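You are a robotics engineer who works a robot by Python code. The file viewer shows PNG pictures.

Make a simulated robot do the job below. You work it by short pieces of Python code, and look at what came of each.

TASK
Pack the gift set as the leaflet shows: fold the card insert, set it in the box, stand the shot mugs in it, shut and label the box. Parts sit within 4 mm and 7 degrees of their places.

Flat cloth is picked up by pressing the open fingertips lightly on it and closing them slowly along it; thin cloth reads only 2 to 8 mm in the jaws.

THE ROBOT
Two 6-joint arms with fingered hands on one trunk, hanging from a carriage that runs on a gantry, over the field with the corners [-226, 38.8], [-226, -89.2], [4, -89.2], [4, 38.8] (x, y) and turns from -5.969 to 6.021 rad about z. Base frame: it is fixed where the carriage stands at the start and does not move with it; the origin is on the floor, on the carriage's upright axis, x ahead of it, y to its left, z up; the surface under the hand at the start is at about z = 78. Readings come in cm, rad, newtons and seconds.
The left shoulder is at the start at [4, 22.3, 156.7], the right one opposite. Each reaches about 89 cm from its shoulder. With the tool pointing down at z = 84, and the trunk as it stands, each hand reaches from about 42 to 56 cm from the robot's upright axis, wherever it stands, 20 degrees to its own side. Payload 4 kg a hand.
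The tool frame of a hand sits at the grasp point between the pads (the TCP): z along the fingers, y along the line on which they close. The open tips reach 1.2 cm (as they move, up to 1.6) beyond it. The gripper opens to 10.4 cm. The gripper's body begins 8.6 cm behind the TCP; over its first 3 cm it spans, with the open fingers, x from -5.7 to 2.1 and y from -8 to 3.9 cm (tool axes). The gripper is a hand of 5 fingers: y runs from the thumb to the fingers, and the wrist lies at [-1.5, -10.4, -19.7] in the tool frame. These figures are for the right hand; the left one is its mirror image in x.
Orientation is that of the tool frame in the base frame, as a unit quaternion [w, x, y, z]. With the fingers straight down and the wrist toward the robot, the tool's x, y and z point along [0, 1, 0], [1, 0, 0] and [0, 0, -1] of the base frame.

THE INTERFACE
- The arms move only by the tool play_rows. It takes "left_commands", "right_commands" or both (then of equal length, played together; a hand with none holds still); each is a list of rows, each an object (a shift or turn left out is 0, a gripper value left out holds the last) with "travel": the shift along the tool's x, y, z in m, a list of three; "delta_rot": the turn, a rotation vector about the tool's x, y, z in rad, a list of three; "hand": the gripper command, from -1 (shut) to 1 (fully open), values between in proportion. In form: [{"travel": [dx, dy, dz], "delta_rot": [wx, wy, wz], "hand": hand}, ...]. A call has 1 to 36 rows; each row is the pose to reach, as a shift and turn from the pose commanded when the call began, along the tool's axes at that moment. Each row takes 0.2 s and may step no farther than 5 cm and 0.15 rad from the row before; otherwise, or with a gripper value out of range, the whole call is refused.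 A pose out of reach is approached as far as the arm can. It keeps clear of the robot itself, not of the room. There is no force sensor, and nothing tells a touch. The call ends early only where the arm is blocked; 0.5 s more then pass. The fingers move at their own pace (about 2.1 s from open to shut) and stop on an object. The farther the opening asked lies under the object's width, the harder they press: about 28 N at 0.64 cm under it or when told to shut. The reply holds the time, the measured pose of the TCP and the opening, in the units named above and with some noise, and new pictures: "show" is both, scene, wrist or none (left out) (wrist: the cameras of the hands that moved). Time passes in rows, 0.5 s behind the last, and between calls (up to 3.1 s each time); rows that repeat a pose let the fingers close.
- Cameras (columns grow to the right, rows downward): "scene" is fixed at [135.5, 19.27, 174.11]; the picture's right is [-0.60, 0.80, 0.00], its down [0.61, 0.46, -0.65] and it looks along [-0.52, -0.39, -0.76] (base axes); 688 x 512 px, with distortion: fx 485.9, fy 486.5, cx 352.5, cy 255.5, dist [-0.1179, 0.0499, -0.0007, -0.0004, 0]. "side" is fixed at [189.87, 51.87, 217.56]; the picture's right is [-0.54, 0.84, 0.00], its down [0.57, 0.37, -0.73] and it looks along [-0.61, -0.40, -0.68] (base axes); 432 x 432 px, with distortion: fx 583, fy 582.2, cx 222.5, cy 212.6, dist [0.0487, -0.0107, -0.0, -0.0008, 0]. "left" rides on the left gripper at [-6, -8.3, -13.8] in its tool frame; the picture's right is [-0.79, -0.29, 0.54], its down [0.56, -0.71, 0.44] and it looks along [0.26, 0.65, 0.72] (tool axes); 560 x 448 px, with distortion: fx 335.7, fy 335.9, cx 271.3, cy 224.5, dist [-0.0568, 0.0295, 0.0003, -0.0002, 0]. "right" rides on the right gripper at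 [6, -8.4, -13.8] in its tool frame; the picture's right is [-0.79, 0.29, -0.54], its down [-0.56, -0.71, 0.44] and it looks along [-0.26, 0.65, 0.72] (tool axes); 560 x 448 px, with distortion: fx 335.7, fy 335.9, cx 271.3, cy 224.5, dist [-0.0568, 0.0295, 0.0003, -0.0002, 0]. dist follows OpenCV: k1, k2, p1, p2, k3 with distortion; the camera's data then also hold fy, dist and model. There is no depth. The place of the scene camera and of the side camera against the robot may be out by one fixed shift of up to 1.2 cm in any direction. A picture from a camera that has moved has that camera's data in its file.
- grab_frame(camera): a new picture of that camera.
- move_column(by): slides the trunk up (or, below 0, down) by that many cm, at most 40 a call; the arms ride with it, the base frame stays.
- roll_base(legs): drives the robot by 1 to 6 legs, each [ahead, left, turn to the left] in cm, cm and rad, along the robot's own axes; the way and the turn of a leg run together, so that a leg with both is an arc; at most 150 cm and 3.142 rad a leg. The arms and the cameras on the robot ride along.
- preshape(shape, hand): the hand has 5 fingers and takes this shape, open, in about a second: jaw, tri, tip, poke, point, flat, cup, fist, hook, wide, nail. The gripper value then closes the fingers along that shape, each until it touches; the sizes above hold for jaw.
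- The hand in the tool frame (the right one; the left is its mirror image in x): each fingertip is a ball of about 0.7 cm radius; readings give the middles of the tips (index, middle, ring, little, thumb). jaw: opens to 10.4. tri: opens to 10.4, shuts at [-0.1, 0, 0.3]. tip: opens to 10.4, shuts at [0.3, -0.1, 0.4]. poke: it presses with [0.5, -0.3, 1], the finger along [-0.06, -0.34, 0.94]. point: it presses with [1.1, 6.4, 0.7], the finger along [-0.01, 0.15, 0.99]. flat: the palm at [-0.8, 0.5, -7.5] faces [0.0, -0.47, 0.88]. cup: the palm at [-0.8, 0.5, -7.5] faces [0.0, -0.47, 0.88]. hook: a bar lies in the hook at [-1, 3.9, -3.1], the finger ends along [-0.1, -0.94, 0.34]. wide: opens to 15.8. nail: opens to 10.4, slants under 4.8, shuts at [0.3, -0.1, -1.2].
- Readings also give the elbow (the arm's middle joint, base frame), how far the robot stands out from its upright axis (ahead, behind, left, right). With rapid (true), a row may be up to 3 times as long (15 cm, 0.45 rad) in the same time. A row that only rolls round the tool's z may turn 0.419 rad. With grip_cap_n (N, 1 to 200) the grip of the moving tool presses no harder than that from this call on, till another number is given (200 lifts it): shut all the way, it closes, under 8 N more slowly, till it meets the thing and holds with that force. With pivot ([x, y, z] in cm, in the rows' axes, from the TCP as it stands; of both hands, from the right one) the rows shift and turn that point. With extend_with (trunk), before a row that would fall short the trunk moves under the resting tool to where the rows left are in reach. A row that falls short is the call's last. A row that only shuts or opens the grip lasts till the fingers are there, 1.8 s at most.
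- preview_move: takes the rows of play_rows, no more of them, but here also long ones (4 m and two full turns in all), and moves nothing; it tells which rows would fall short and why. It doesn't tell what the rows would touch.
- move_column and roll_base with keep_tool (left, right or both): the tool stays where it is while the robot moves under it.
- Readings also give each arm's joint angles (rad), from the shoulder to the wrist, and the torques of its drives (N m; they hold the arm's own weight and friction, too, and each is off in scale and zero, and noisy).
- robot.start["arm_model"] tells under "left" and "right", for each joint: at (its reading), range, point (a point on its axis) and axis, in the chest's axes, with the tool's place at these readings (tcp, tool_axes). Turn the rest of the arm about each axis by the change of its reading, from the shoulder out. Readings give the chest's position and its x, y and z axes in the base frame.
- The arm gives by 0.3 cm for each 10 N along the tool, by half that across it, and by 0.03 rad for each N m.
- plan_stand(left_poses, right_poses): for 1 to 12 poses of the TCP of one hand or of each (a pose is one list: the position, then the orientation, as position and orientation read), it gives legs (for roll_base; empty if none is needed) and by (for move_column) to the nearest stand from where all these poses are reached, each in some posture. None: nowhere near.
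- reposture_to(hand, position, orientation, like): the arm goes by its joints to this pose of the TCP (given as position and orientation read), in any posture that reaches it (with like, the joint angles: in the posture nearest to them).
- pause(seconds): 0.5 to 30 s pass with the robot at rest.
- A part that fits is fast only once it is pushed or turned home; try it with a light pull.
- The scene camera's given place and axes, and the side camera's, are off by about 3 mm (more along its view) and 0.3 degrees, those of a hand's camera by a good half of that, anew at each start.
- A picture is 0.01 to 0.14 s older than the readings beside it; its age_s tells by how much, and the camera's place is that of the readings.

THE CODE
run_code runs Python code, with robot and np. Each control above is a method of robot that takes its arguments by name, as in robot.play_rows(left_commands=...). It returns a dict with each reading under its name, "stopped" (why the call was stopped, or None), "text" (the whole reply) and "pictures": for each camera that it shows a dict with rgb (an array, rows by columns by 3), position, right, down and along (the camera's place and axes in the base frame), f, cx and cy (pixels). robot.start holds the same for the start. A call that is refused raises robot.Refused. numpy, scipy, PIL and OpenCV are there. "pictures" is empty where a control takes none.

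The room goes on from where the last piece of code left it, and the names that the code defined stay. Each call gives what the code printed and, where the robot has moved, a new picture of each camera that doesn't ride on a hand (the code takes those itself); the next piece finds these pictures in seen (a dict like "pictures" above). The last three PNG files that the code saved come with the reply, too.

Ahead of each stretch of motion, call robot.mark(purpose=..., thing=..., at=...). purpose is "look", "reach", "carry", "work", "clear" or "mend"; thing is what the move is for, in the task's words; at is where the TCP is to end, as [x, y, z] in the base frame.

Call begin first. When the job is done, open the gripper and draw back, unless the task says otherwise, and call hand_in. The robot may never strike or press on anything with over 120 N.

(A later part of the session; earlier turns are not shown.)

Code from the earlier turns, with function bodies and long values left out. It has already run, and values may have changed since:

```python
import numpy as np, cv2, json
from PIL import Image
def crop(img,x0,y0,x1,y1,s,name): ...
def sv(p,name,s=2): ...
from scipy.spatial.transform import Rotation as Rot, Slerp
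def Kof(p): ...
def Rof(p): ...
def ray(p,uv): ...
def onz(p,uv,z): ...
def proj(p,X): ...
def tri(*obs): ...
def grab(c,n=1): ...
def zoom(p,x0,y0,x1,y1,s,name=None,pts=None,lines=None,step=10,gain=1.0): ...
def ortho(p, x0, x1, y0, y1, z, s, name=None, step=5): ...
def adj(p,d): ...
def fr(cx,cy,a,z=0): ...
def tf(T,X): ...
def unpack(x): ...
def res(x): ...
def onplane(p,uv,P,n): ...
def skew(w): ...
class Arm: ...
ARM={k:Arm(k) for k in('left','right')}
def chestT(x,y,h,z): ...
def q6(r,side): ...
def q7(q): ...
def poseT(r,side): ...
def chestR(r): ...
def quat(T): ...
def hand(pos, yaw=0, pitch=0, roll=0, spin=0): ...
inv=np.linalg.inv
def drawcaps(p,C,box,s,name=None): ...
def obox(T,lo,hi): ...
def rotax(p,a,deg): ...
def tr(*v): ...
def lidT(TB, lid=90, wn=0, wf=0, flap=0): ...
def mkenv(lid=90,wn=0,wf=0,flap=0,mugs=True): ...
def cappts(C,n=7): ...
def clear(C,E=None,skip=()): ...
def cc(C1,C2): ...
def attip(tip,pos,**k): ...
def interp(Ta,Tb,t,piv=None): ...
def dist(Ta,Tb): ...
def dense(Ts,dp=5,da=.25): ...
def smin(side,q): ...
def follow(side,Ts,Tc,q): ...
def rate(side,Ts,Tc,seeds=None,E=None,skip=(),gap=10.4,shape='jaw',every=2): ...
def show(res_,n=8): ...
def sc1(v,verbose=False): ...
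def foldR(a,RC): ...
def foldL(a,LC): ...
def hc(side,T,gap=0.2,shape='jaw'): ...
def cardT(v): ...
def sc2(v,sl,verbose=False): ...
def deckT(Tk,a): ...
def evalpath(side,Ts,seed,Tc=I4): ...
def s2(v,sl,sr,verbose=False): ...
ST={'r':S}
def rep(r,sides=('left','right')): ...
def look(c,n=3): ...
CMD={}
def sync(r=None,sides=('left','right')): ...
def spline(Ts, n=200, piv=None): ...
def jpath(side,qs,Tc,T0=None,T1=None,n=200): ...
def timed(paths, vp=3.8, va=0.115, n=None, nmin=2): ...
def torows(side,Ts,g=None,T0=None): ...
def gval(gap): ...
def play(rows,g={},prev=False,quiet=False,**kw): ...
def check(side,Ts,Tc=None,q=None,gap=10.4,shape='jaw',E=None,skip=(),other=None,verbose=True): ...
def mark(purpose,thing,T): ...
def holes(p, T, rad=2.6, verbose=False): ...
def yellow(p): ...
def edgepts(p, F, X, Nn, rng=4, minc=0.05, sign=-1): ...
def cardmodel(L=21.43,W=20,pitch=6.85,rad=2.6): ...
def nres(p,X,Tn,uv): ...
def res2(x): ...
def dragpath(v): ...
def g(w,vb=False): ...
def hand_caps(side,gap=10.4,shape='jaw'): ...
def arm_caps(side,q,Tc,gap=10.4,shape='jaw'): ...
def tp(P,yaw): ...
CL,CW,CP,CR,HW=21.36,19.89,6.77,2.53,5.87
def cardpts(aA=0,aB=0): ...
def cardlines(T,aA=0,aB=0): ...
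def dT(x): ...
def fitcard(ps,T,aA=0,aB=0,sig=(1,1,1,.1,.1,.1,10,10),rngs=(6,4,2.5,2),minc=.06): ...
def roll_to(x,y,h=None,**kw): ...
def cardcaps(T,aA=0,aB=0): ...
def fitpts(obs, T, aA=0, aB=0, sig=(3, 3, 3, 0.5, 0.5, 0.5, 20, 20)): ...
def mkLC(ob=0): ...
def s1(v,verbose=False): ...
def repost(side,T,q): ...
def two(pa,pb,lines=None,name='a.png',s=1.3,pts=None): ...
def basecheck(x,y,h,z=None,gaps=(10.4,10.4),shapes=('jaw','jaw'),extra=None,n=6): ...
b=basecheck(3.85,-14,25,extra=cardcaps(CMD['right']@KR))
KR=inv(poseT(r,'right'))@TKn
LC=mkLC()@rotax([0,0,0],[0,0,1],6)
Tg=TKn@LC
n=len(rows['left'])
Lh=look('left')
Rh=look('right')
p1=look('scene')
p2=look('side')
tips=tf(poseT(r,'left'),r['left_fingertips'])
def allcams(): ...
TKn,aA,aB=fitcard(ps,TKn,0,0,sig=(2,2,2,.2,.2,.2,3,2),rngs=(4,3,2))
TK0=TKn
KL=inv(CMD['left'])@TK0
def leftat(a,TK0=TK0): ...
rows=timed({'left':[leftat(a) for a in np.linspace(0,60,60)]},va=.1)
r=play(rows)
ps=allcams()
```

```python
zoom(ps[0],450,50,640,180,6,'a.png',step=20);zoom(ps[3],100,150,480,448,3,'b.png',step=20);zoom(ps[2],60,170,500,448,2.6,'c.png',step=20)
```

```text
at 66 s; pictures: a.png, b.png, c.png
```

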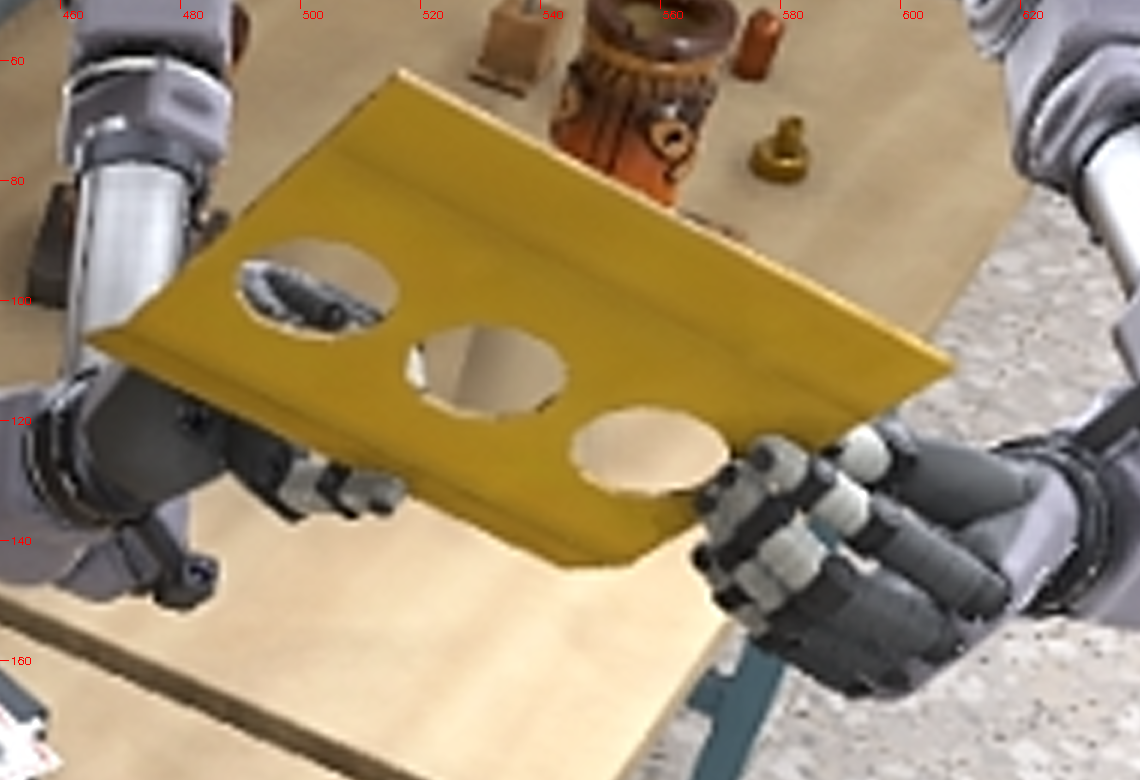

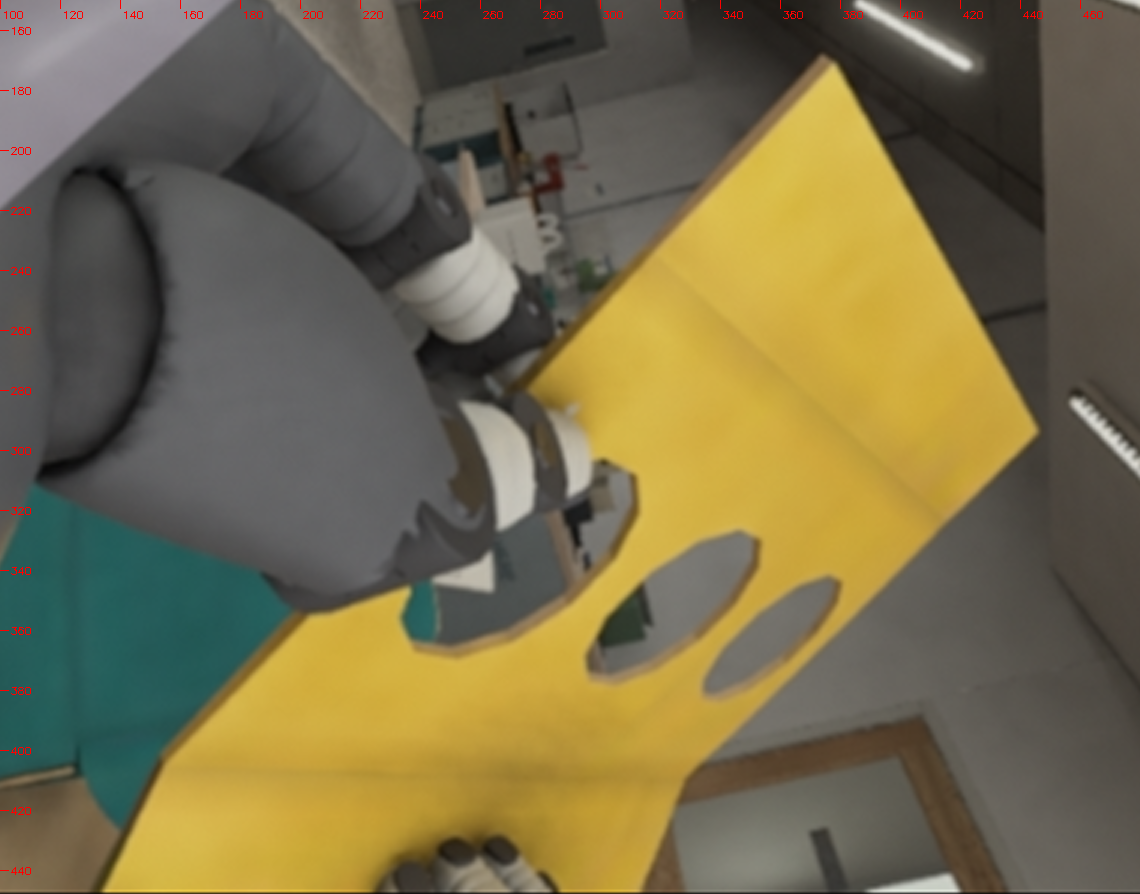

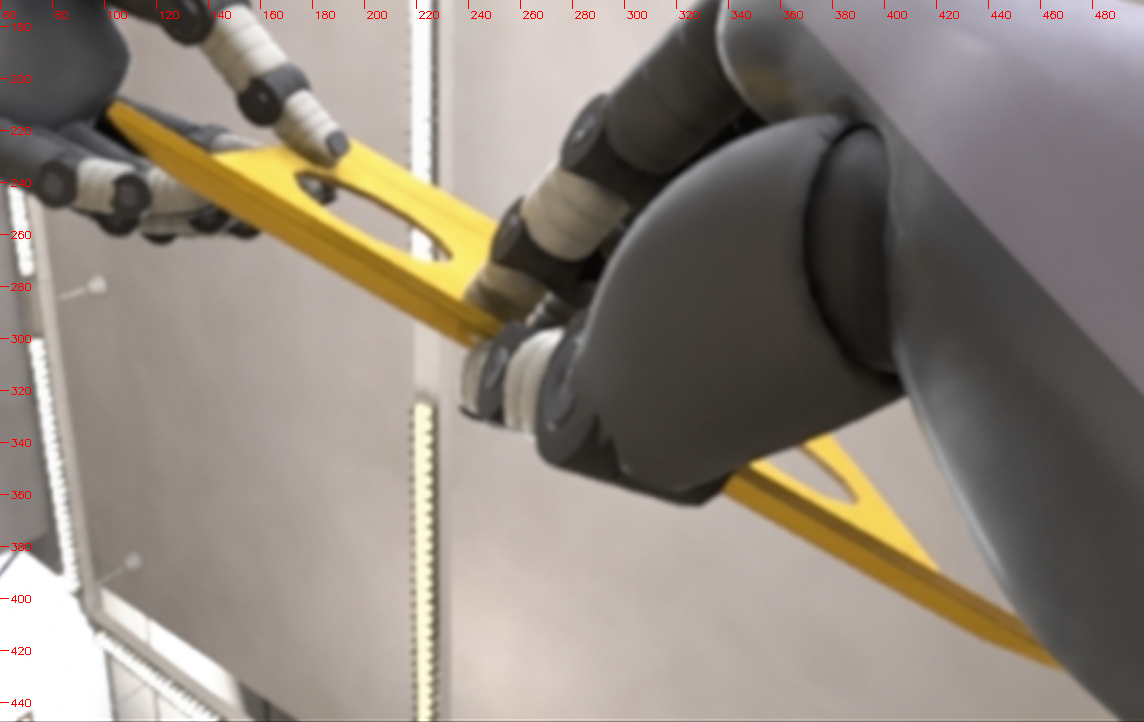

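```python
T_,a_,b_=fitpts([(ps[0],('e',-1,-1),(516.5,61.8)),(ps[0],('e',1,-1),(609.3,111.3)),(ps[0],('e',-1,1),(464.5,106.5)),(ps[0],('e',1,1),(544.5,144.7)),(ps[0],('c',1,1),(555,144.2)),(ps[0],('h',0),(531,112)),
 (ps[3],('e',1,-1),(376.5,169.5)),(ps[3],('e',-1,-1),(446.5,293.5)),(ps[3],('c',1,1),(154,403.5)),(ps[3],('c',-1,1),(329,409)),(ps[2],('e',1,1),(102.5,210))],poseT(r,'left')@KL,30,0)
def state(T,aA,aB):
    r=ST['r'];K=inv(poseT(r,'left'))@T;D=inv(KL)@K
    print('aA %.1f aB %.1f'%(aA,aB),'deck turn in left grip (u,v,n)',np.degrees(Rot.from_matrix(D[:3,:3]).as_rotvec()),'left tips',tf(inv(T)@poseT(r,'left'),r['left_fingertips'])[[0,1,2,4]].ravel())
    lg=T@rotax([0,HW,0],[1,0,0],aA);D=inv(KR)@inv(poseT(r,'right'))@lg
    print('leg turn in right grip',np.degrees(Rot.from_matrix(D[:3,:3]).as_rotvec()),'right tips',tf(inv(lg)@poseT(r,'right'),r['right_fingertips'])[[0,1,2,4]].ravel())
TKn,aA,aB=fitcard(ps,T_,a_,0,sig=(2,2,2,.2,.2,.2,10,2),rngs=(2,2));state(TKn,aA,aB)
```

```text
pts res [-0.2  0.6 -0.2  0.4 -1.5 -0.1 -0.6  0.5 -1.   0.3 -0.1  0.   0.   0.3  0.3 -0.2  1.  -0.5  0.5 -0.3 -1.2 -1.5] legs [23.24 -1.67]
fit n [117, 103, 51, 102] rms 0.78 d [-0.06  0.02 -0.05] [ 0.5   0.02 -0.32] legs [23.59  1.19]
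aA 23.6 aB 1.2 deck turn in left grip (u,v,n) [ 9.85 -1.18  0.16] left tips [ 9.27 -3.06 -0.64  9.45 -1.45 -0.71  9.75  0.2  -0.79  9.6  -2.26  0.49]
leg turn in right grip [-26.77  -0.56   1.43] right tips [ 2.64  8.58  0.35  1.06  8.15  0.41 -0.51  8.07  0.43  1.77  8.83 -0.95]
at 66 s; pictures: none, as the robot has not moved
```

```python
def creaserot(TKn,a): return TKn@rotax([0,HW,0],[1,0,0],a)@inv(TKn)
def foldstep(dl,dr):
    paths={'left':[creaserot(TKn,-dl*t)@CMD['left'] for t in np.linspace(0,1,50)]}
    if dr:paths['right']=[creaserot(TKn,dr*t)@CMD['right'] for t in np.linspace(0,1,50)]
    rows=timed(paths,va=.09)
    for s in rows:check(s,rows[s],gap=.2)
    return rows
K1=inv(poseT(r,'left'))@TKn
rows=foldstep(55,0)
r=play(rows);print(r['left_fingertips'],r['right_fingertips'],sep='\n')
ps=allcams()
TKn,aA,aB=fitcard(ps,poseT(r,'left')@K1,78,0,sig=(2,2,2,.2,.2,.2,20,2),rngs=(7,5,3,2));state(TKn,aA,aB)
def views(lines,box=(430,30,660,200)):
    two(ps[3],ps[2],lines);zoom(ps[0],*box,4.5,'b.png',lines=lines,step=20)
views(cardlines(TKn,aA,aB))
```

```text
left n 13 ikerr 0.02 margin 0.36 smin 5.9 maxstep 0.14 clear (21.3, 'wristB', 'table', 12) other None qend [-0.17 -0.03  1.44  2.51 -1.32 -1.17]
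t 69.3 stopped None base [3.51, -14.02, 0.433] chest [3.52, -14.34, 151.63]
left [35.71, 2.13, 116.99] [0.819, 0.451, 0.339, -0.109] gap 0.01 q [-0.17 -0.02  1.45  2.51 -1.32 -1.17]
left meas-cmd [-0.13  0.15  0.13] [-0.3  -0.08  0.07]
[[-0.59, 0.72, 0.47], [0.98, 0.36, 0.3], [2.59, -0.01, 0.01], [4.33, 0.12, -1.34], [-0.12, -0.59, 0.17]]
[[0.58, 0.35, 0.3], [-1.06, 0.38, 0.27], [-2.59, 0.26, -0.07], [-4.31, 0.14, -1.21], [-0.05, -0.86, 0.36]]
fit n [114, 106, 46, 78] rms 0.85 d [0.07 0.03 0.03] [-1.96  0.42  0.13] legs [81.19 -8.42]
aA 81.2 aB -8.4 deck turn in left grip (u,v,n) [ 7.89 -0.78  0.3 ] left tips [ 9.2  -3.09 -0.71  9.38 -1.48 -0.72  9.69  0.17 -0.74  9.52 -2.33  0.45]
leg turn in right grip [-26.1   -0.79   0.92] right tips [ 2.45  8.57  0.39  0.87  8.12  0.45 -0.7   8.03  0.47  1.73  8.73 -0.76]
at 69 s; pictures: scene, side, a.png, b.png
```

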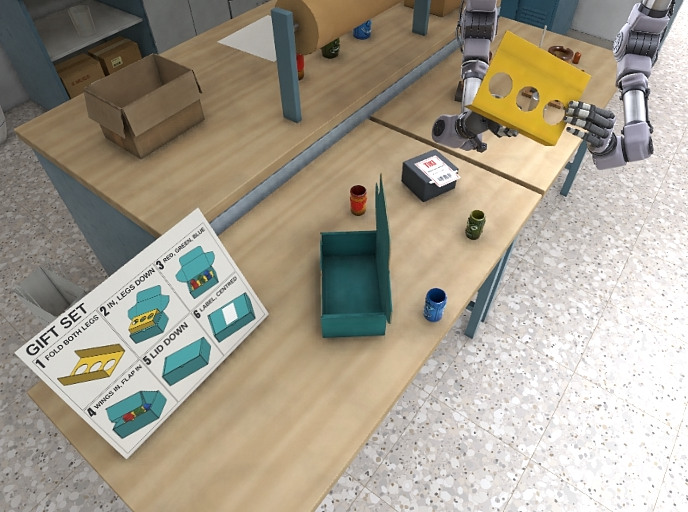

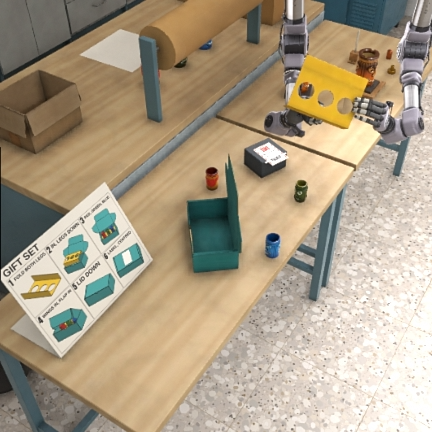

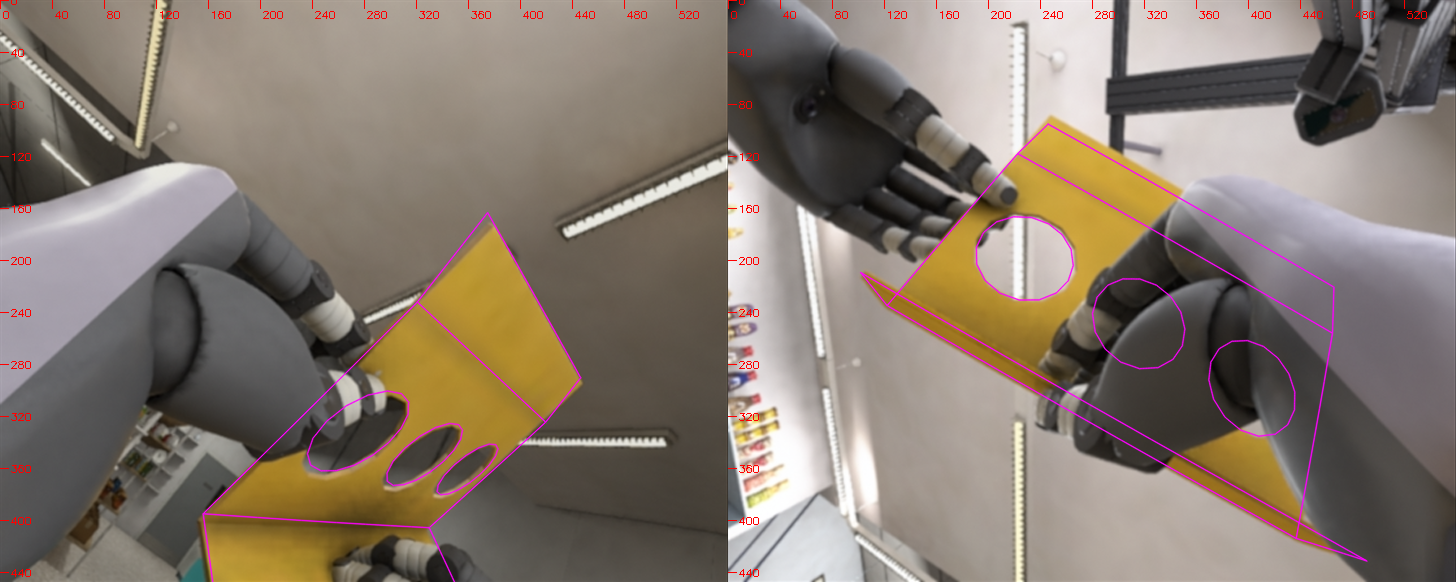

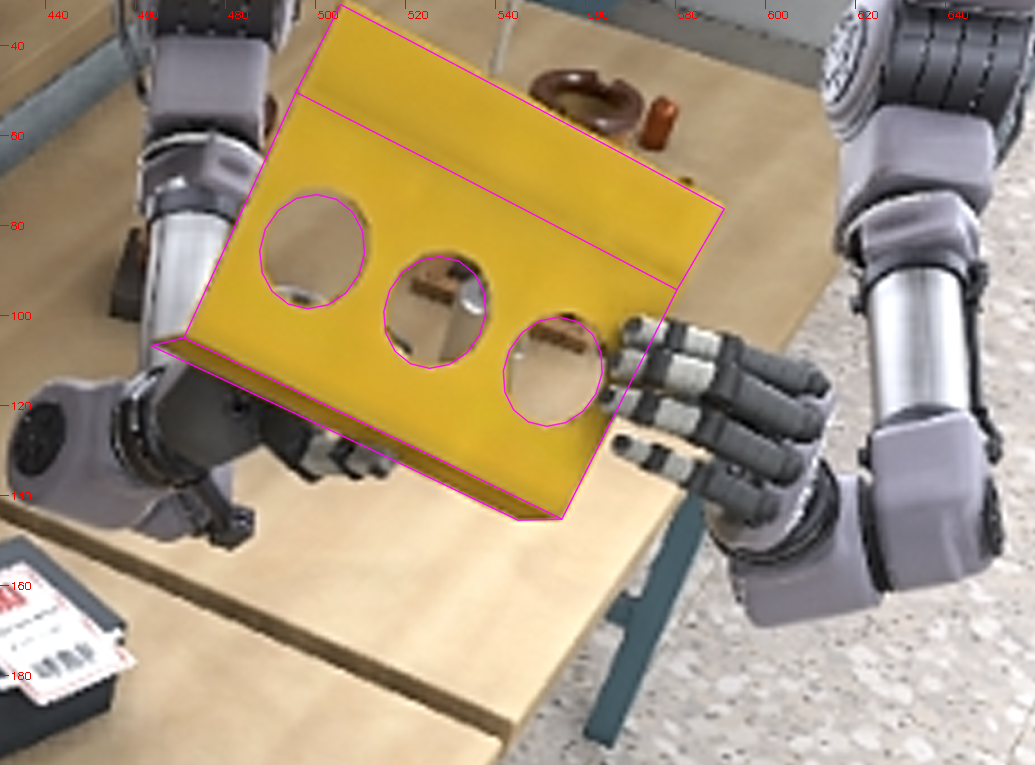

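```python
TKn,aA,aB=fitcard(ps,poseT(r,'left')@K1,79,0,sig=(.3,.3,.3,.02,.02,.02,20,.3),rngs=(2,2));state(TKn,aA,aB)
K1=inv(poseT(r,'left'))@TKn
rows=foldstep(25,12)
r=play(rows);print(r['left_fingertips'],r['right_fingertips'],sep='\n')
ps=allcams()
TKn,aA,aB=fitcard(ps,poseT(r,'left')@K1,116,0,sig=(.5,.5,.5,.05,.05,.05,20,.3),rngs=(3,2,2));state(TKn,aA,aB)
views(cardlines(TKn,aA,aB),(420,10,650,180))
```

```text
fit n [112, 110, 51, 73] rms 0.95 d [0.05 0.03 0.06] [-1.39  0.01  0.09] legs [81.02 -0.02]
aA 81.0 aB -0.0 deck turn in left grip (u,v,n) [ 8.45 -1.18  0.23] left tips [ 9.22 -3.09 -0.77  9.4  -1.48 -0.8   9.7   0.17 -0.84  9.54 -2.32  0.38]
leg turn in right grip [-25.71  -0.8    1.33] right tips [ 2.48  8.47  0.35  0.9   8.03  0.41 -0.67  7.95  0.44  1.76  8.63 -0.8 ]
left n 7 ikerr 0.01 margin 0.32 smin 7.2 maxstep 0.09 clear (17.6, 'wristB', 'table', 6) other None qend [-0.05 -0.05  1.17  2.54 -1.69 -1.63]
right n 7 ikerr 0.01 margin 0.27 smin 8.3 maxstep 0.05 clear (6.6, 'wristA', 'printer', 0) other None qend [-0.33 -0.13  1.38 -0.75  1.28  0.  ]
t 71.2 stopped None base [3.51, -14.02, 0.433] chest [3.52, -14.34, 151.63]
left [34.06, 0.08, 114.6] [0.822, 0.513, 0.237, 0.073] gap 0.01 q [-0.04 -0.05  1.16  2.54 -1.7  -1.62]
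right [42.34, -6.05, 112.39] [0.427, 0.082, 0.693, 0.574] gap 0.01 q [-0.33 -0.12  1.38 -0.75  1.29  0.01]
left meas-cmd [-0.02  0.15 -0.08] [-0.35 -0.13 -0.03]
right meas-cmd [ 0.16 -0.09  0.09] [ 0.15 -0.14  0.01]
[[-0.59, 0.72, 0.47], [0.98, 0.36, 0.3], [2.59, -0.01, 0.01], [4.33, 0.12, -1.34], [0.05, -0.62, 0.19]]
[[0.58, 0.35, 0.3], [-1.06, 0.38, 0.27], [-2.59, 0.26, -0.07], [-4.31, 0.14, -1.21], [-0.05, -0.86, 0.36]]
fit n [92, 85, 50, 59] rms 0.93 d [-0.11 -0.18 -0.08] [0.41 0.31 0.2 ] legs [113.33  -0.05]
aA 113.3 aB -0.1 deck turn in left grip (u,v,n) [ 8.86 -0.88  0.46] left tips [ 9.32 -2.94 -0.62  9.51 -1.33 -0.66  9.82  0.32 -0.7   9.63 -1.99  0.52]
leg turn in right grip [-30.12  -0.82   1.14] right tips [ 2.58  8.3   0.68  1.    7.85  0.71 -0.57  7.77  0.73  1.86  8.54 -0.45]
at 71 s; pictures: scene, side, a.png, b.png
```

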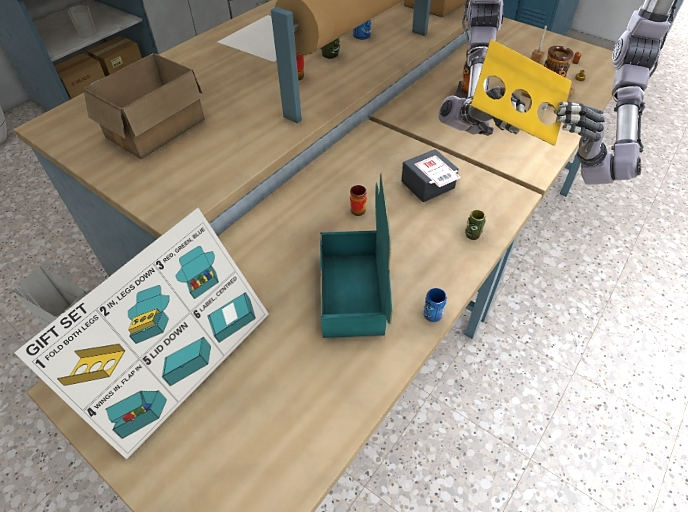

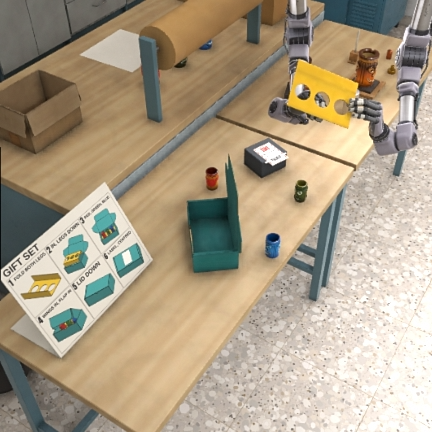

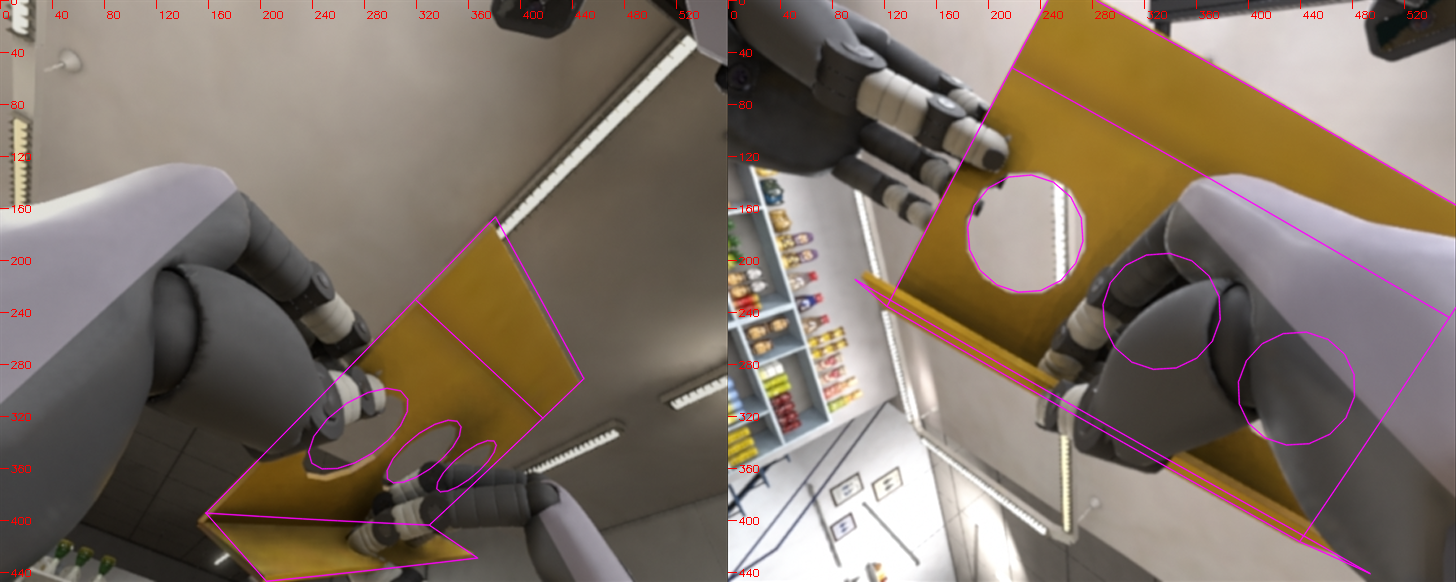

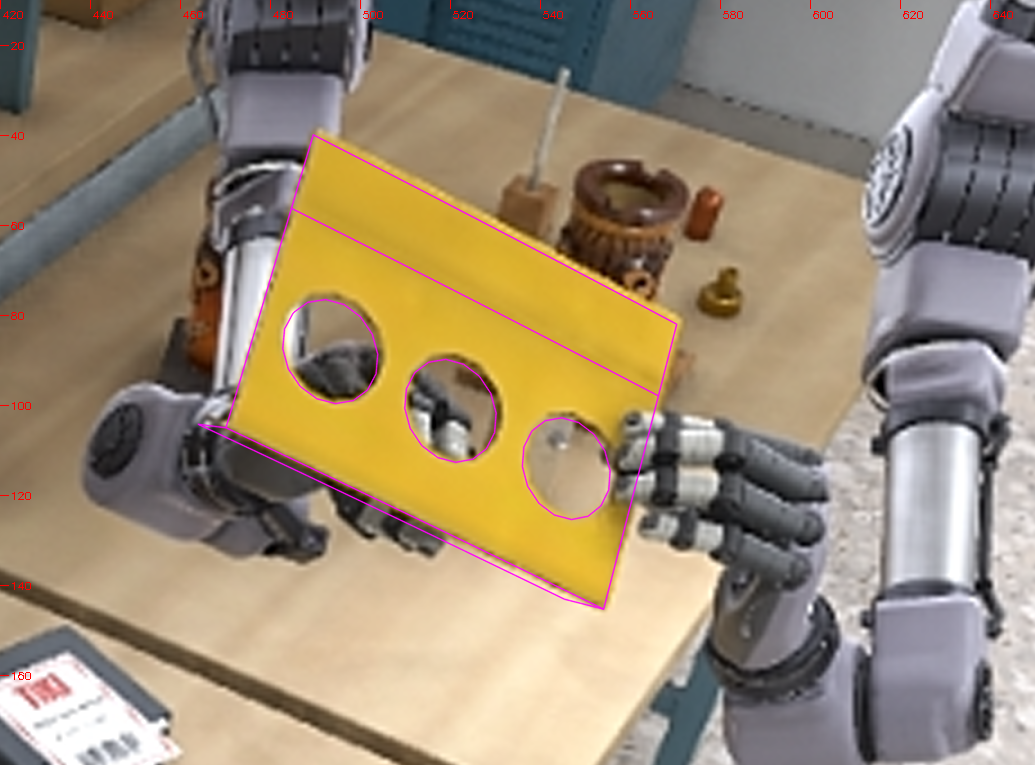

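```python
print(r['left_joint torques'],r['right_joint torques'])
lg=TKn@rotax([0,HW,0],[1,0,0],112);back=lg[:3,1];nrm=lg[:3,2]
R0=CMD['right'].copy()
P=[tr(-nrm*.15)@R0,tr(back*.5-nrm*.4)@R0,tr(back*1.6-nrm*.7)@R0,tr(back*3-nrm*1)@R0,tr(back*4.2-nrm*1.1)@R0@tr(0,0,-.8),tr(back*4.8-nrm*1.1)@R0@tr(0,0,-1.5)]
check('right',P,gap=1.5)
mark('clear','card insert',P[-1])
r=play({'right':[P[0]]+P},g={'right':[gval(.8),gval(1.5)]+[gval(1.6)]*5})
print(r['left_fingertips'],r['left_joint torques'],r['right_joint torques'])
ps=allcams()
for sub in([3],[2],[0,1,2,3]):
    T_,aA,aB=fitcard([ps[i] for i in sub],poseT(r,'left')@KL,95,0,sig=(.5,.5,.5,.15,.1,.1,20,.3),rngs=(7,5,3,2,2))
TKn=T_;state(TKn,aA,aB)
views(cardlines(TKn,aA,aB),(420,10,650,180))
```

```text
[6.58, -3.27, 1.75, 6.82, 0.69, -0.65, -0.05] [2.66, -2.99, -0.29, 7.6, -0.67, 0.98, 0.21]
right n 6 ikerr 0.02 margin 0.28 smin 8.9 maxstep 0.03 clear (7.3, 'wristA', 'printer', 5) other None qend [-0.4  -0.07  1.31 -0.68  1.4  -0.08]
t 73.7 stopped None base [3.51, -14.01, 0.433] chest [3.52, -14.33, 151.63]
right [39.01, -9.97, 109.08] [0.426, 0.081, 0.695, 0.574] gap 1.53 q [-0.39 -0.07  1.3  -0.68  1.4  -0.07]
right meas-cmd [ 0.11 -0.08  0.15] [-0.02 -0.02  0.18]
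[[-0.59, 0.45, 0.48], [0.98, 0.36, 0.3], [2.62, 0.19, 0.06], [4.33, 0.12, -1.34], [0.06, -0.74, 0.21]] [5.68, -3.29, 1.69, 7.13, 1.36, -0.87, 0.14] [2.2, -1.58, -0.38, 6.66, -0.1, 0.66, 0.14]
fit n [40] rms 0.79 d [ 0.29 -0.38  0.16] [-0.08 -0.45  2.83] legs [78.25 -0.01]
fit n [70] rms 0.89 d [-0.06 -0.4   1.07] [1.32 4.14 1.61] legs [63.55  0.  ]
fit n [102, 89, 68, 102] rms 0.90 d [ 0.   -0.39  1.09] [3.03 5.05 1.88] legs [65.05 -0.09]
aA 65.1 aB -0.1 deck turn in left grip (u,v,n) [3.03 5.05 1.88] left tips [ 9.27 -3.05 -0.63  9.52 -1.49 -0.75  9.82  0.15 -0.8   9.47 -2.24  0.47]
leg turn in right grip [-84.12  -1.9   -6.87] right tips [ 1.9   9.42  7.08  0.28  8.99  6.64 -1.34  8.53  6.49  0.62 12.26  6.29]
at 74 s; pictures: scene, side, a.png, b.png
```

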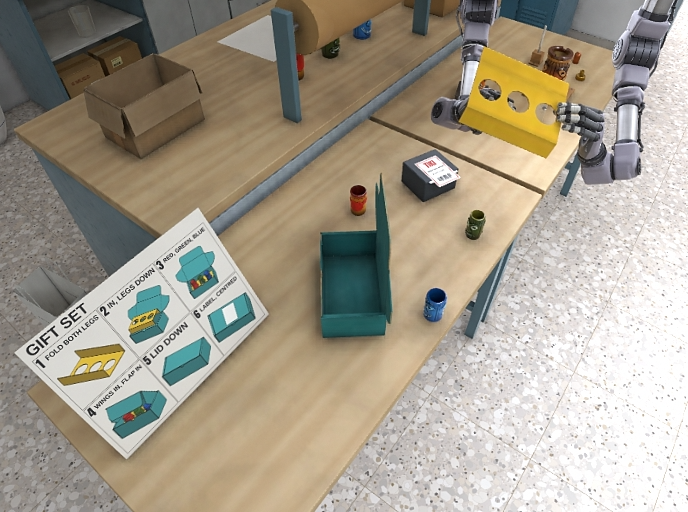

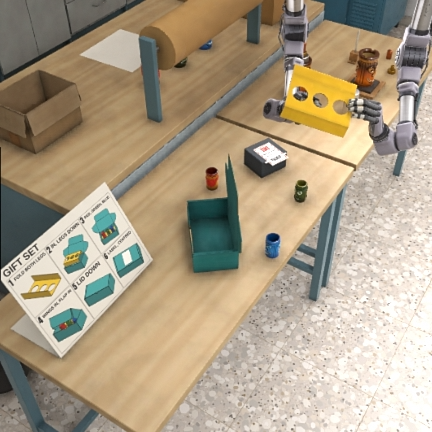

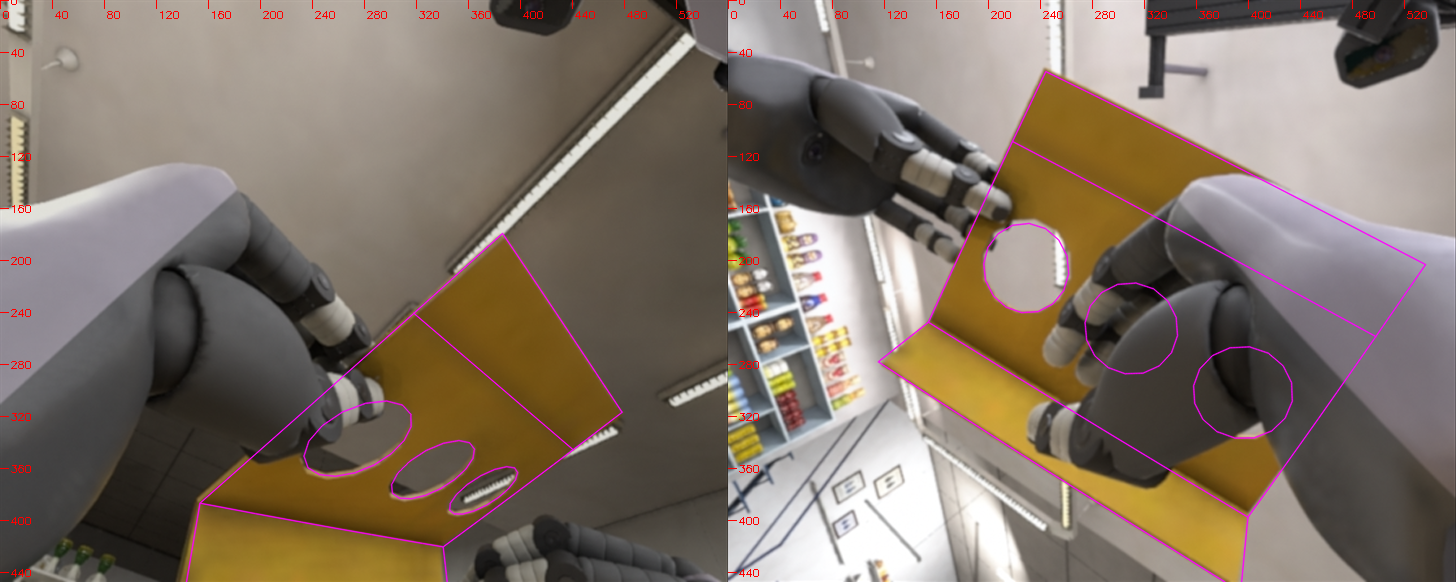

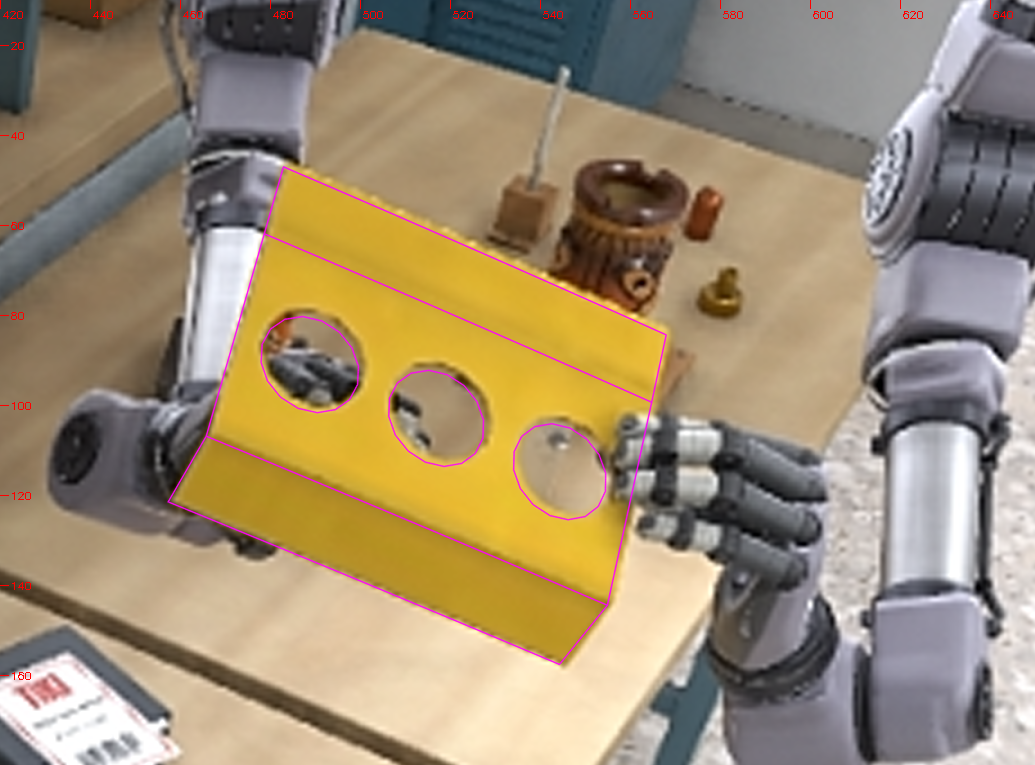

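```python
K1=inv(poseT(r,'left'))@TKn;KL=K1.copy()
Tc=chestR(r);print('card axes in chest',(inv(Tc)@TKn)[:3,:4]);D=inv(TKn)@CMD['right'];print('right in card',D[:3,:4])
# index finger joints in the shut hand from the two hand cameras (left hand's index mirrors it)
zoom(ps[2],200,130,400,380,4,'a.png',pts=tf(poseT(r,'right'),[r['right_fingertips'][0],[.85,2.1,-1.3],[1,3.0,-3.9],[1.2,2.6,-8.7]]),step=20)
def handin(al,yaw=0,roll=0):
    # hand orientation in card frame: -z_tool at angle al from +v toward +n, x_tool along +u
    z=-np.array([0,np.cos(np.radians(al)),np.sin(np.radians(al))]);x=np.array([1.,0,0]);T=np.eye(4);T[:3,:3]=np.c_[x,np.cross(z,x),z]
    return T@rotax([0,0,0],[0,1,0],yaw)@rotax([0,0,0],[0,0,1],roll)
for back_ in(0,15,30):
  for al in(105,115,125):
    Tk=TKn@rotax([0,0,0],[1,0,0],back_);T=handin(al,10,6);T[:3,3]=[7.3,7.5,4.5]
    q,e=ARM['right'].ik(inv(Tc)@Tk@T,q6(r,'right'));ql,e2=ARM['left'].ik(inv(Tc)@Tk@inv(K1),q6(r,'left'))
    print(back_,al,q,round(e,2),ql,cc(arm_caps('right',q,Tc,.1),arm_caps('left',ql,Tc,.1)),clear(arm_caps('right',q,Tc,.1))[0])
```

```text
card axes in chest [[ -0.01   0.89  -0.45  35.85]
 [  0.96  -0.12  -0.26  -9.58]
 [ -0.29  -0.43  -0.85 -35.32]]
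right in card [[ 0.92  0.18  0.34  1.  ]
 [-0.17 -0.61  0.78  1.65]
 [ 0.35 -0.77 -0.53  7.46]]
0 105 [ 0.36 -0.14  0.03 -0.84  2.01 -0.64] 12.0 [-0.05 -0.05  1.17  2.53 -1.69 -1.62] (6.7, 'f0', 'th') (2.2, 'wristA', 'printer')
0 115 [ 0.27 -0.18  0.16 -0.7   2.01 -0.49] 9.22 [-0.05 -0.05  1.17  2.53 -1.69 -1.62] (6.3, 'f0', 'th') (2.3, 'wristB', 'printer')
0 125 [ 0.26 -0.2   0.13 -0.6   2.01 -0.44] 4.21 [-0.05 -0.05  1.17  2.53 -1.69 -1.62] (6.5, 'f0', 'th') (1.6, 'wristB', 'printer')
15 105 [ 0.41 -0.18  0.03 -0.69  2.01 -0.62] 3.89 [-0.15 -0.04  1.34  2.51 -1.47 -1.38] (5.0, 'f0', 'f3') (4.5, 'wristB', 'green')
15 115 [ 0.1  -0.22  0.37 -0.56  1.99 -0.36] 0.0 [-0.15 -0.04  1.34  2.51 -1.47 -1.38] (6.7, 'f0', 'th') (0.4, 'wristB', 'printer')
15 125 [-0.12 -0.26  0.78 -0.52  1.67 -0.23] 0.0 [-0.15 -0.04  1.34  2.51 -1.47 -1.38] (5.9, 'f0', 'th') (3.3, 'wristB', 'printer')
30 105 [-0.08 -0.24  0.64 -0.54  1.83 -0.28] 0.01 [-0.25 -0.04  1.52  2.44 -1.24 -1.12] (6.7, 'f0', 'f3') (1.9, 'wristB', 'printer')
30 115 [-0.24 -0.28  0.93 -0.52  1.56 -0.19] 0.0 [-0.25 -0.04  1.52  2.44 -1.24 -1.12] (6.7, 'f0', 'th') (5.5, 'wristB', 'printer')
30 125 [-0.37 -0.34  1.15 -0.53  1.32 -0.13] 0.0 [-0.25 -0.04  1.52  2.44 -1.24 -1.12] (5.9, 'f0', 'th') (9.3, 'wristB', 'printer')
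at 74 s; pictures: a.png
```

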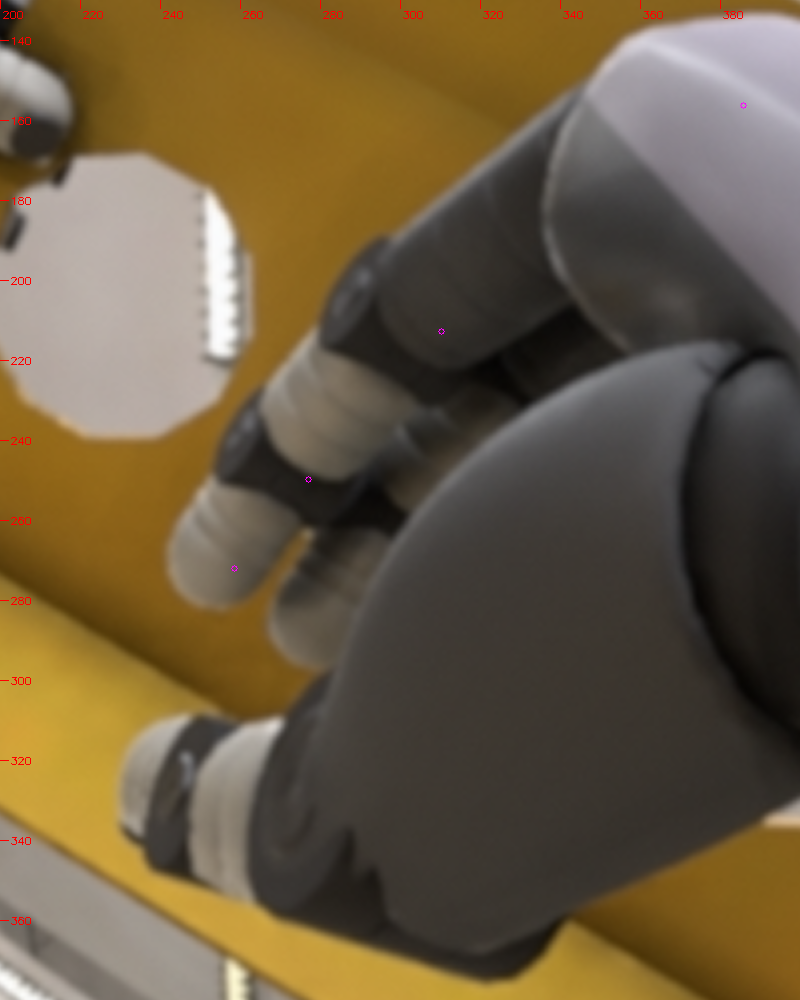

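```python
mark('reach','card insert',tf(TKn,[8.5,8.5,4]))
r=robot.preshape(shape='tip',hand='right');ST['r']=r;print(r['right_fingertips'],r['right_finger_gap'])
ps=allcams()
Tr=poseT(r,'right')
a=zoom(ps[2],180,100,480,448,2.4,pts=tf(Tr,[r['right_fingertips'][0],[1.15,6.0,-1.6],[1.2,5.6,-4.3],[1.2,2.6,-8.7]]),step=20);b=zoom(ps[3],260,100,560,448,2.4,step=20,pts=tf(Tr,[r['right_fingertips'][0],[1.15,6.0,-1.6],[1.2,5.6,-4.3],[1.2,2.6,-8.7]]))
Image.fromarray(np.hstack([a,b])).save('a.png')
T_,aA,aB=fitcard(ps,TKn,65,0,sig=(.5,.5,.5,.05,.05,.05,20,.3),rngs=(3,2,2))
```

```text
[[1.12, 5.69, 0.32], [-0.96, -0.42, -4.26], [-2.63, -0.82, -5.28], [-4.19, -0.95, -5.86], [-0.09, -5.91, 0.25]] 9.62
fit n [107, 90, 70, 89] rms 0.92 d [0.02 0.   0.  ] [ 0.26  0.01 -0.05] legs [65.27 -0.04]
at 75 s; pictures: scene, side, a.png
```

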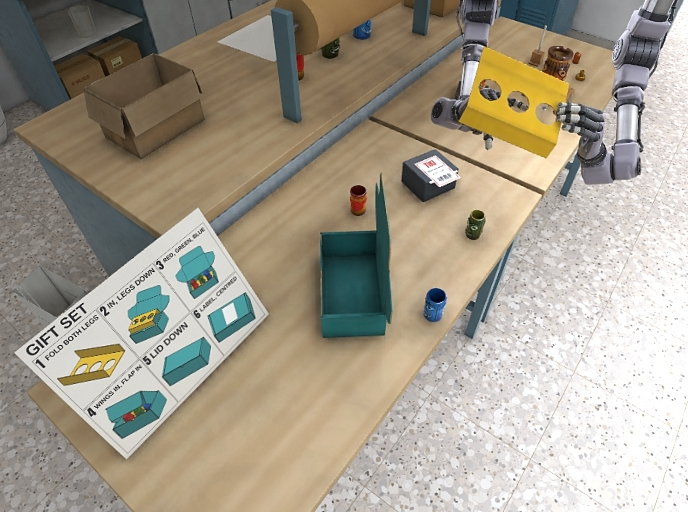

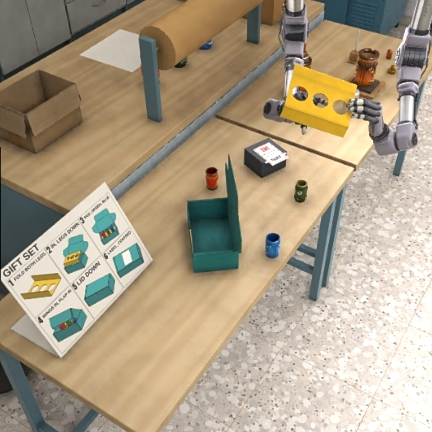

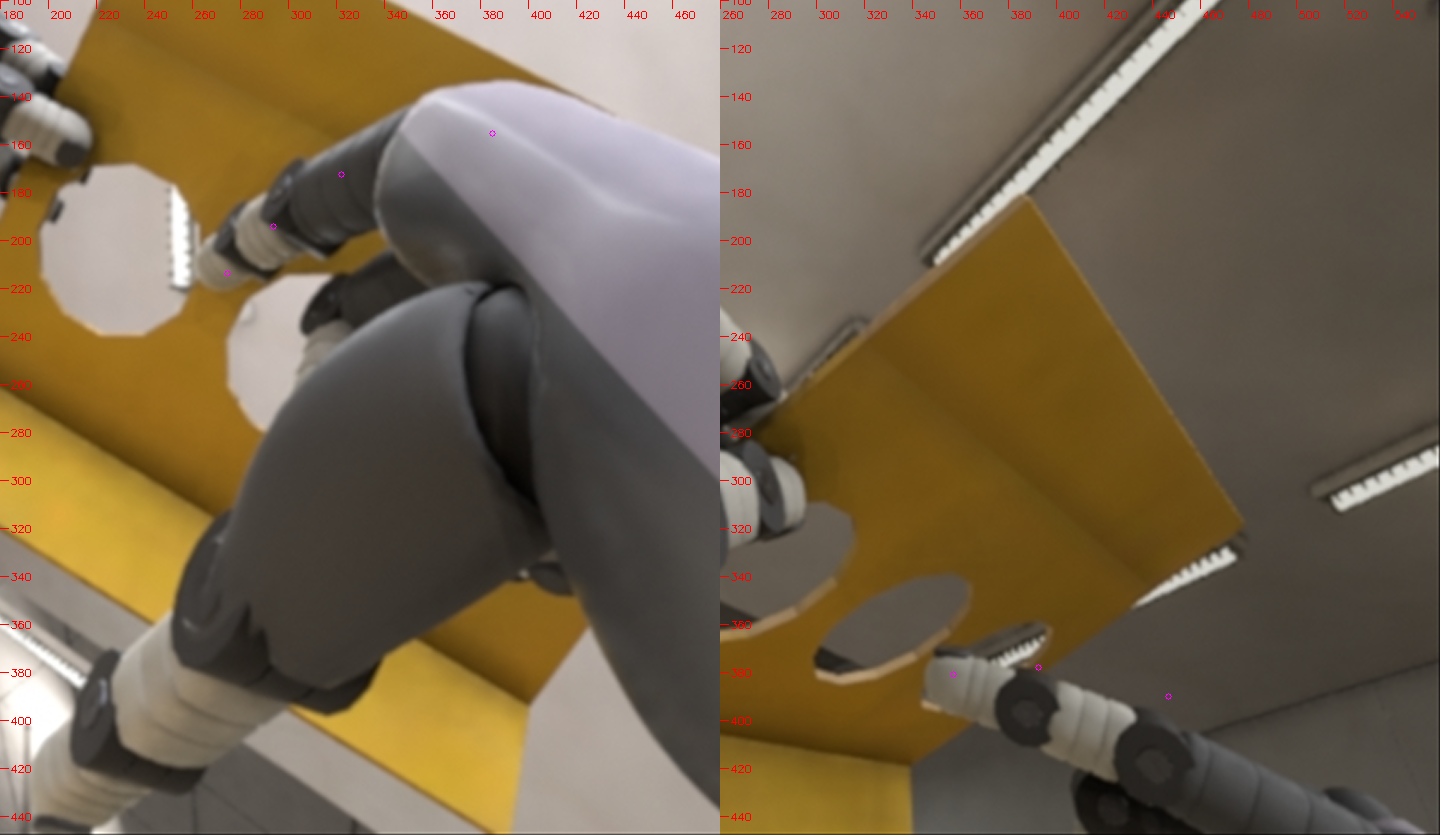

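```python
for n_,a,b in(('tip',(268,208),(356,384)),('DIP',(280,202),(388,396)),('PIP',(306,190),(441,418))):
    X_,e=tri((ps[2],a),(ps[3],b));print(n_,tf(inv(Tr),X_),e)
_hc2=hand_caps
def hand_caps(side,gap=10.4,shape='jaw'):
    C=_hc2(side,gap,shape)
    if shape!='tip':return C
    m=np.array([1 if side=='right' else -1,1,1]);C=[c for c in C if c[3][0]!='f' or c[3]=='flange'];s=gap/10.4;P=lambda *a:np.array(a,float)*m
    t=P(.6+.5*s,.7+5.1*s,.35);pip=P(1.1,2.9+1.3*s,-4);C+=[(P(1.3,2.6,-9),pip,1,'f0'),(pip,t,.78,'f0')]
    for k,t in(((-.8,2.8,-9.4),(-1,-.5,-4.6)),((-2.9,2.5,-9.5),(-2.7,-.9,-5.5)),((-4.8,2,-9.8),(-4.2,-1,-6))):
        mm=P(*k)+[0,-.1,4.7];C+=[(P(*k),mm,1,'fc'),(mm,P(*t),.9,'fc')]
    return C
TKn=T_;TIP=np.array([1.1,5.8,.32])
Rrel=(inv(TKn)@CMD['right'])[:3,:3];fdir=Rrel@np.array([0,.31,.95]);print('finger dir in card',fdir,np.degrees(np.arctan2(-fdir[2],-fdir[1])))
def ballA(a,alf,u=8.7,s=.9,off=0):
    ar=np.radians(a);d=np.array([np.cos(ar),np.sin(ar)]);m=np.array([np.sin(ar),-np.cos(ar)]);C=np.array([HW,0])
    if a>=alf:c=C+(4.08-s)*d+(.11+.74+off)*m
    else:
        fr_=np.radians(alf);c=C+4.08*d+.11*m+(.74+off)*np.array([np.sin(fr_),-np.cos(fr_)])-s*np.array([np.cos(fr_),np.sin(fr_)])
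    return np.r_[u,c]
def tipat(Rw,P,tip=TIP): T=np.eye(4);T[:3,:3]=Rw;T[:3,3]=np.array(P)-Rw@tip;return T
alf=np.degrees(np.arctan2(-fdir[2],-fdir[1]));Rw=CMD['right'][:3,:3].copy()
Tc=chestR(r)
for sh in([0,0,0],[-4,-2,4],[-5,-4,6]):
    D=tr(Tc[:3,:3]@np.array(sh));Tk=D@TKn
    Ts=[tipat(Rw,tf(Tk,ballA(a,alf))) for a in(65,90,120,155)]
    ql=check('left',[D@CMD['left']],gap=.1);check('right',Ts,shape='tip',other=arm_caps('left',ql[-1],Tc,.1))
```

```text
tip [1.71 5.63 0.29] [array([-0.7,  0.8]), array([ 0.9, -0.8])]
DIP [ 1.68  5.11 -1.31] [array([ 0.2, -0.2]), array([-0.2,  0.2])]
PIP [ 1.53  4.29 -3.83] [array([ 0.4, -0.5]), array([-0.4,  0.3])]
finger dir in card [ 0.38  0.54 -0.75] 126.11188640192977
left n 1 ikerr 0.00 margin 0.32 smin 7.2 maxstep 0.00 clear (17.6, 'wristB', 'table', 0) other None qend [-0.05 -0.05  1.17  2.54 -1.69 -1.63]
right n 4 ikerr 0.00 margin 0.24 smin 5.1 maxstep 0.14 clear (1.3, 'wristA', 'printer', 0) other (3.3, 'f0', 'f3', 3) qend [-0.21 -0.16  1.04 -0.74  1.43 -0.17]
left n 1 ikerr 0.00 margin 0.29 smin 9.0 maxstep 0.00 clear (20.0, 'wristB', 'table', 0) other None qend [-0.23 -0.11  1.49  2.48 -1.58 -1.55]
right n 4 ikerr 0.01 margin 0.26 smin 7.7 maxstep 0.10 clear (4.7, 'wristA', 'printer', 0) other (3.3, 'f0', 'f3', 3) qend [-0.39 -0.14  1.33 -0.75  1.36 -0.07]
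left n 1 ikerr 0.00 margin 0.23 smin 9.3 maxstep 0.00 clear (21.5, 'wristB', 'table', 0) other None qend [-0.29 -0.17  1.59  2.42 -1.55 -1.51]
right n 4 ikerr 0.00 margin 0.30 smin 8.4 maxstep 0.09 clear (6.3, 'wristA', 'printer', 0) other (3.3, 'f0', 'f3', 3) qend [-0.45 -0.1   1.45 -0.73  1.33 -0.02]
at 75 s; pictures: none, as the robot has not moved
```

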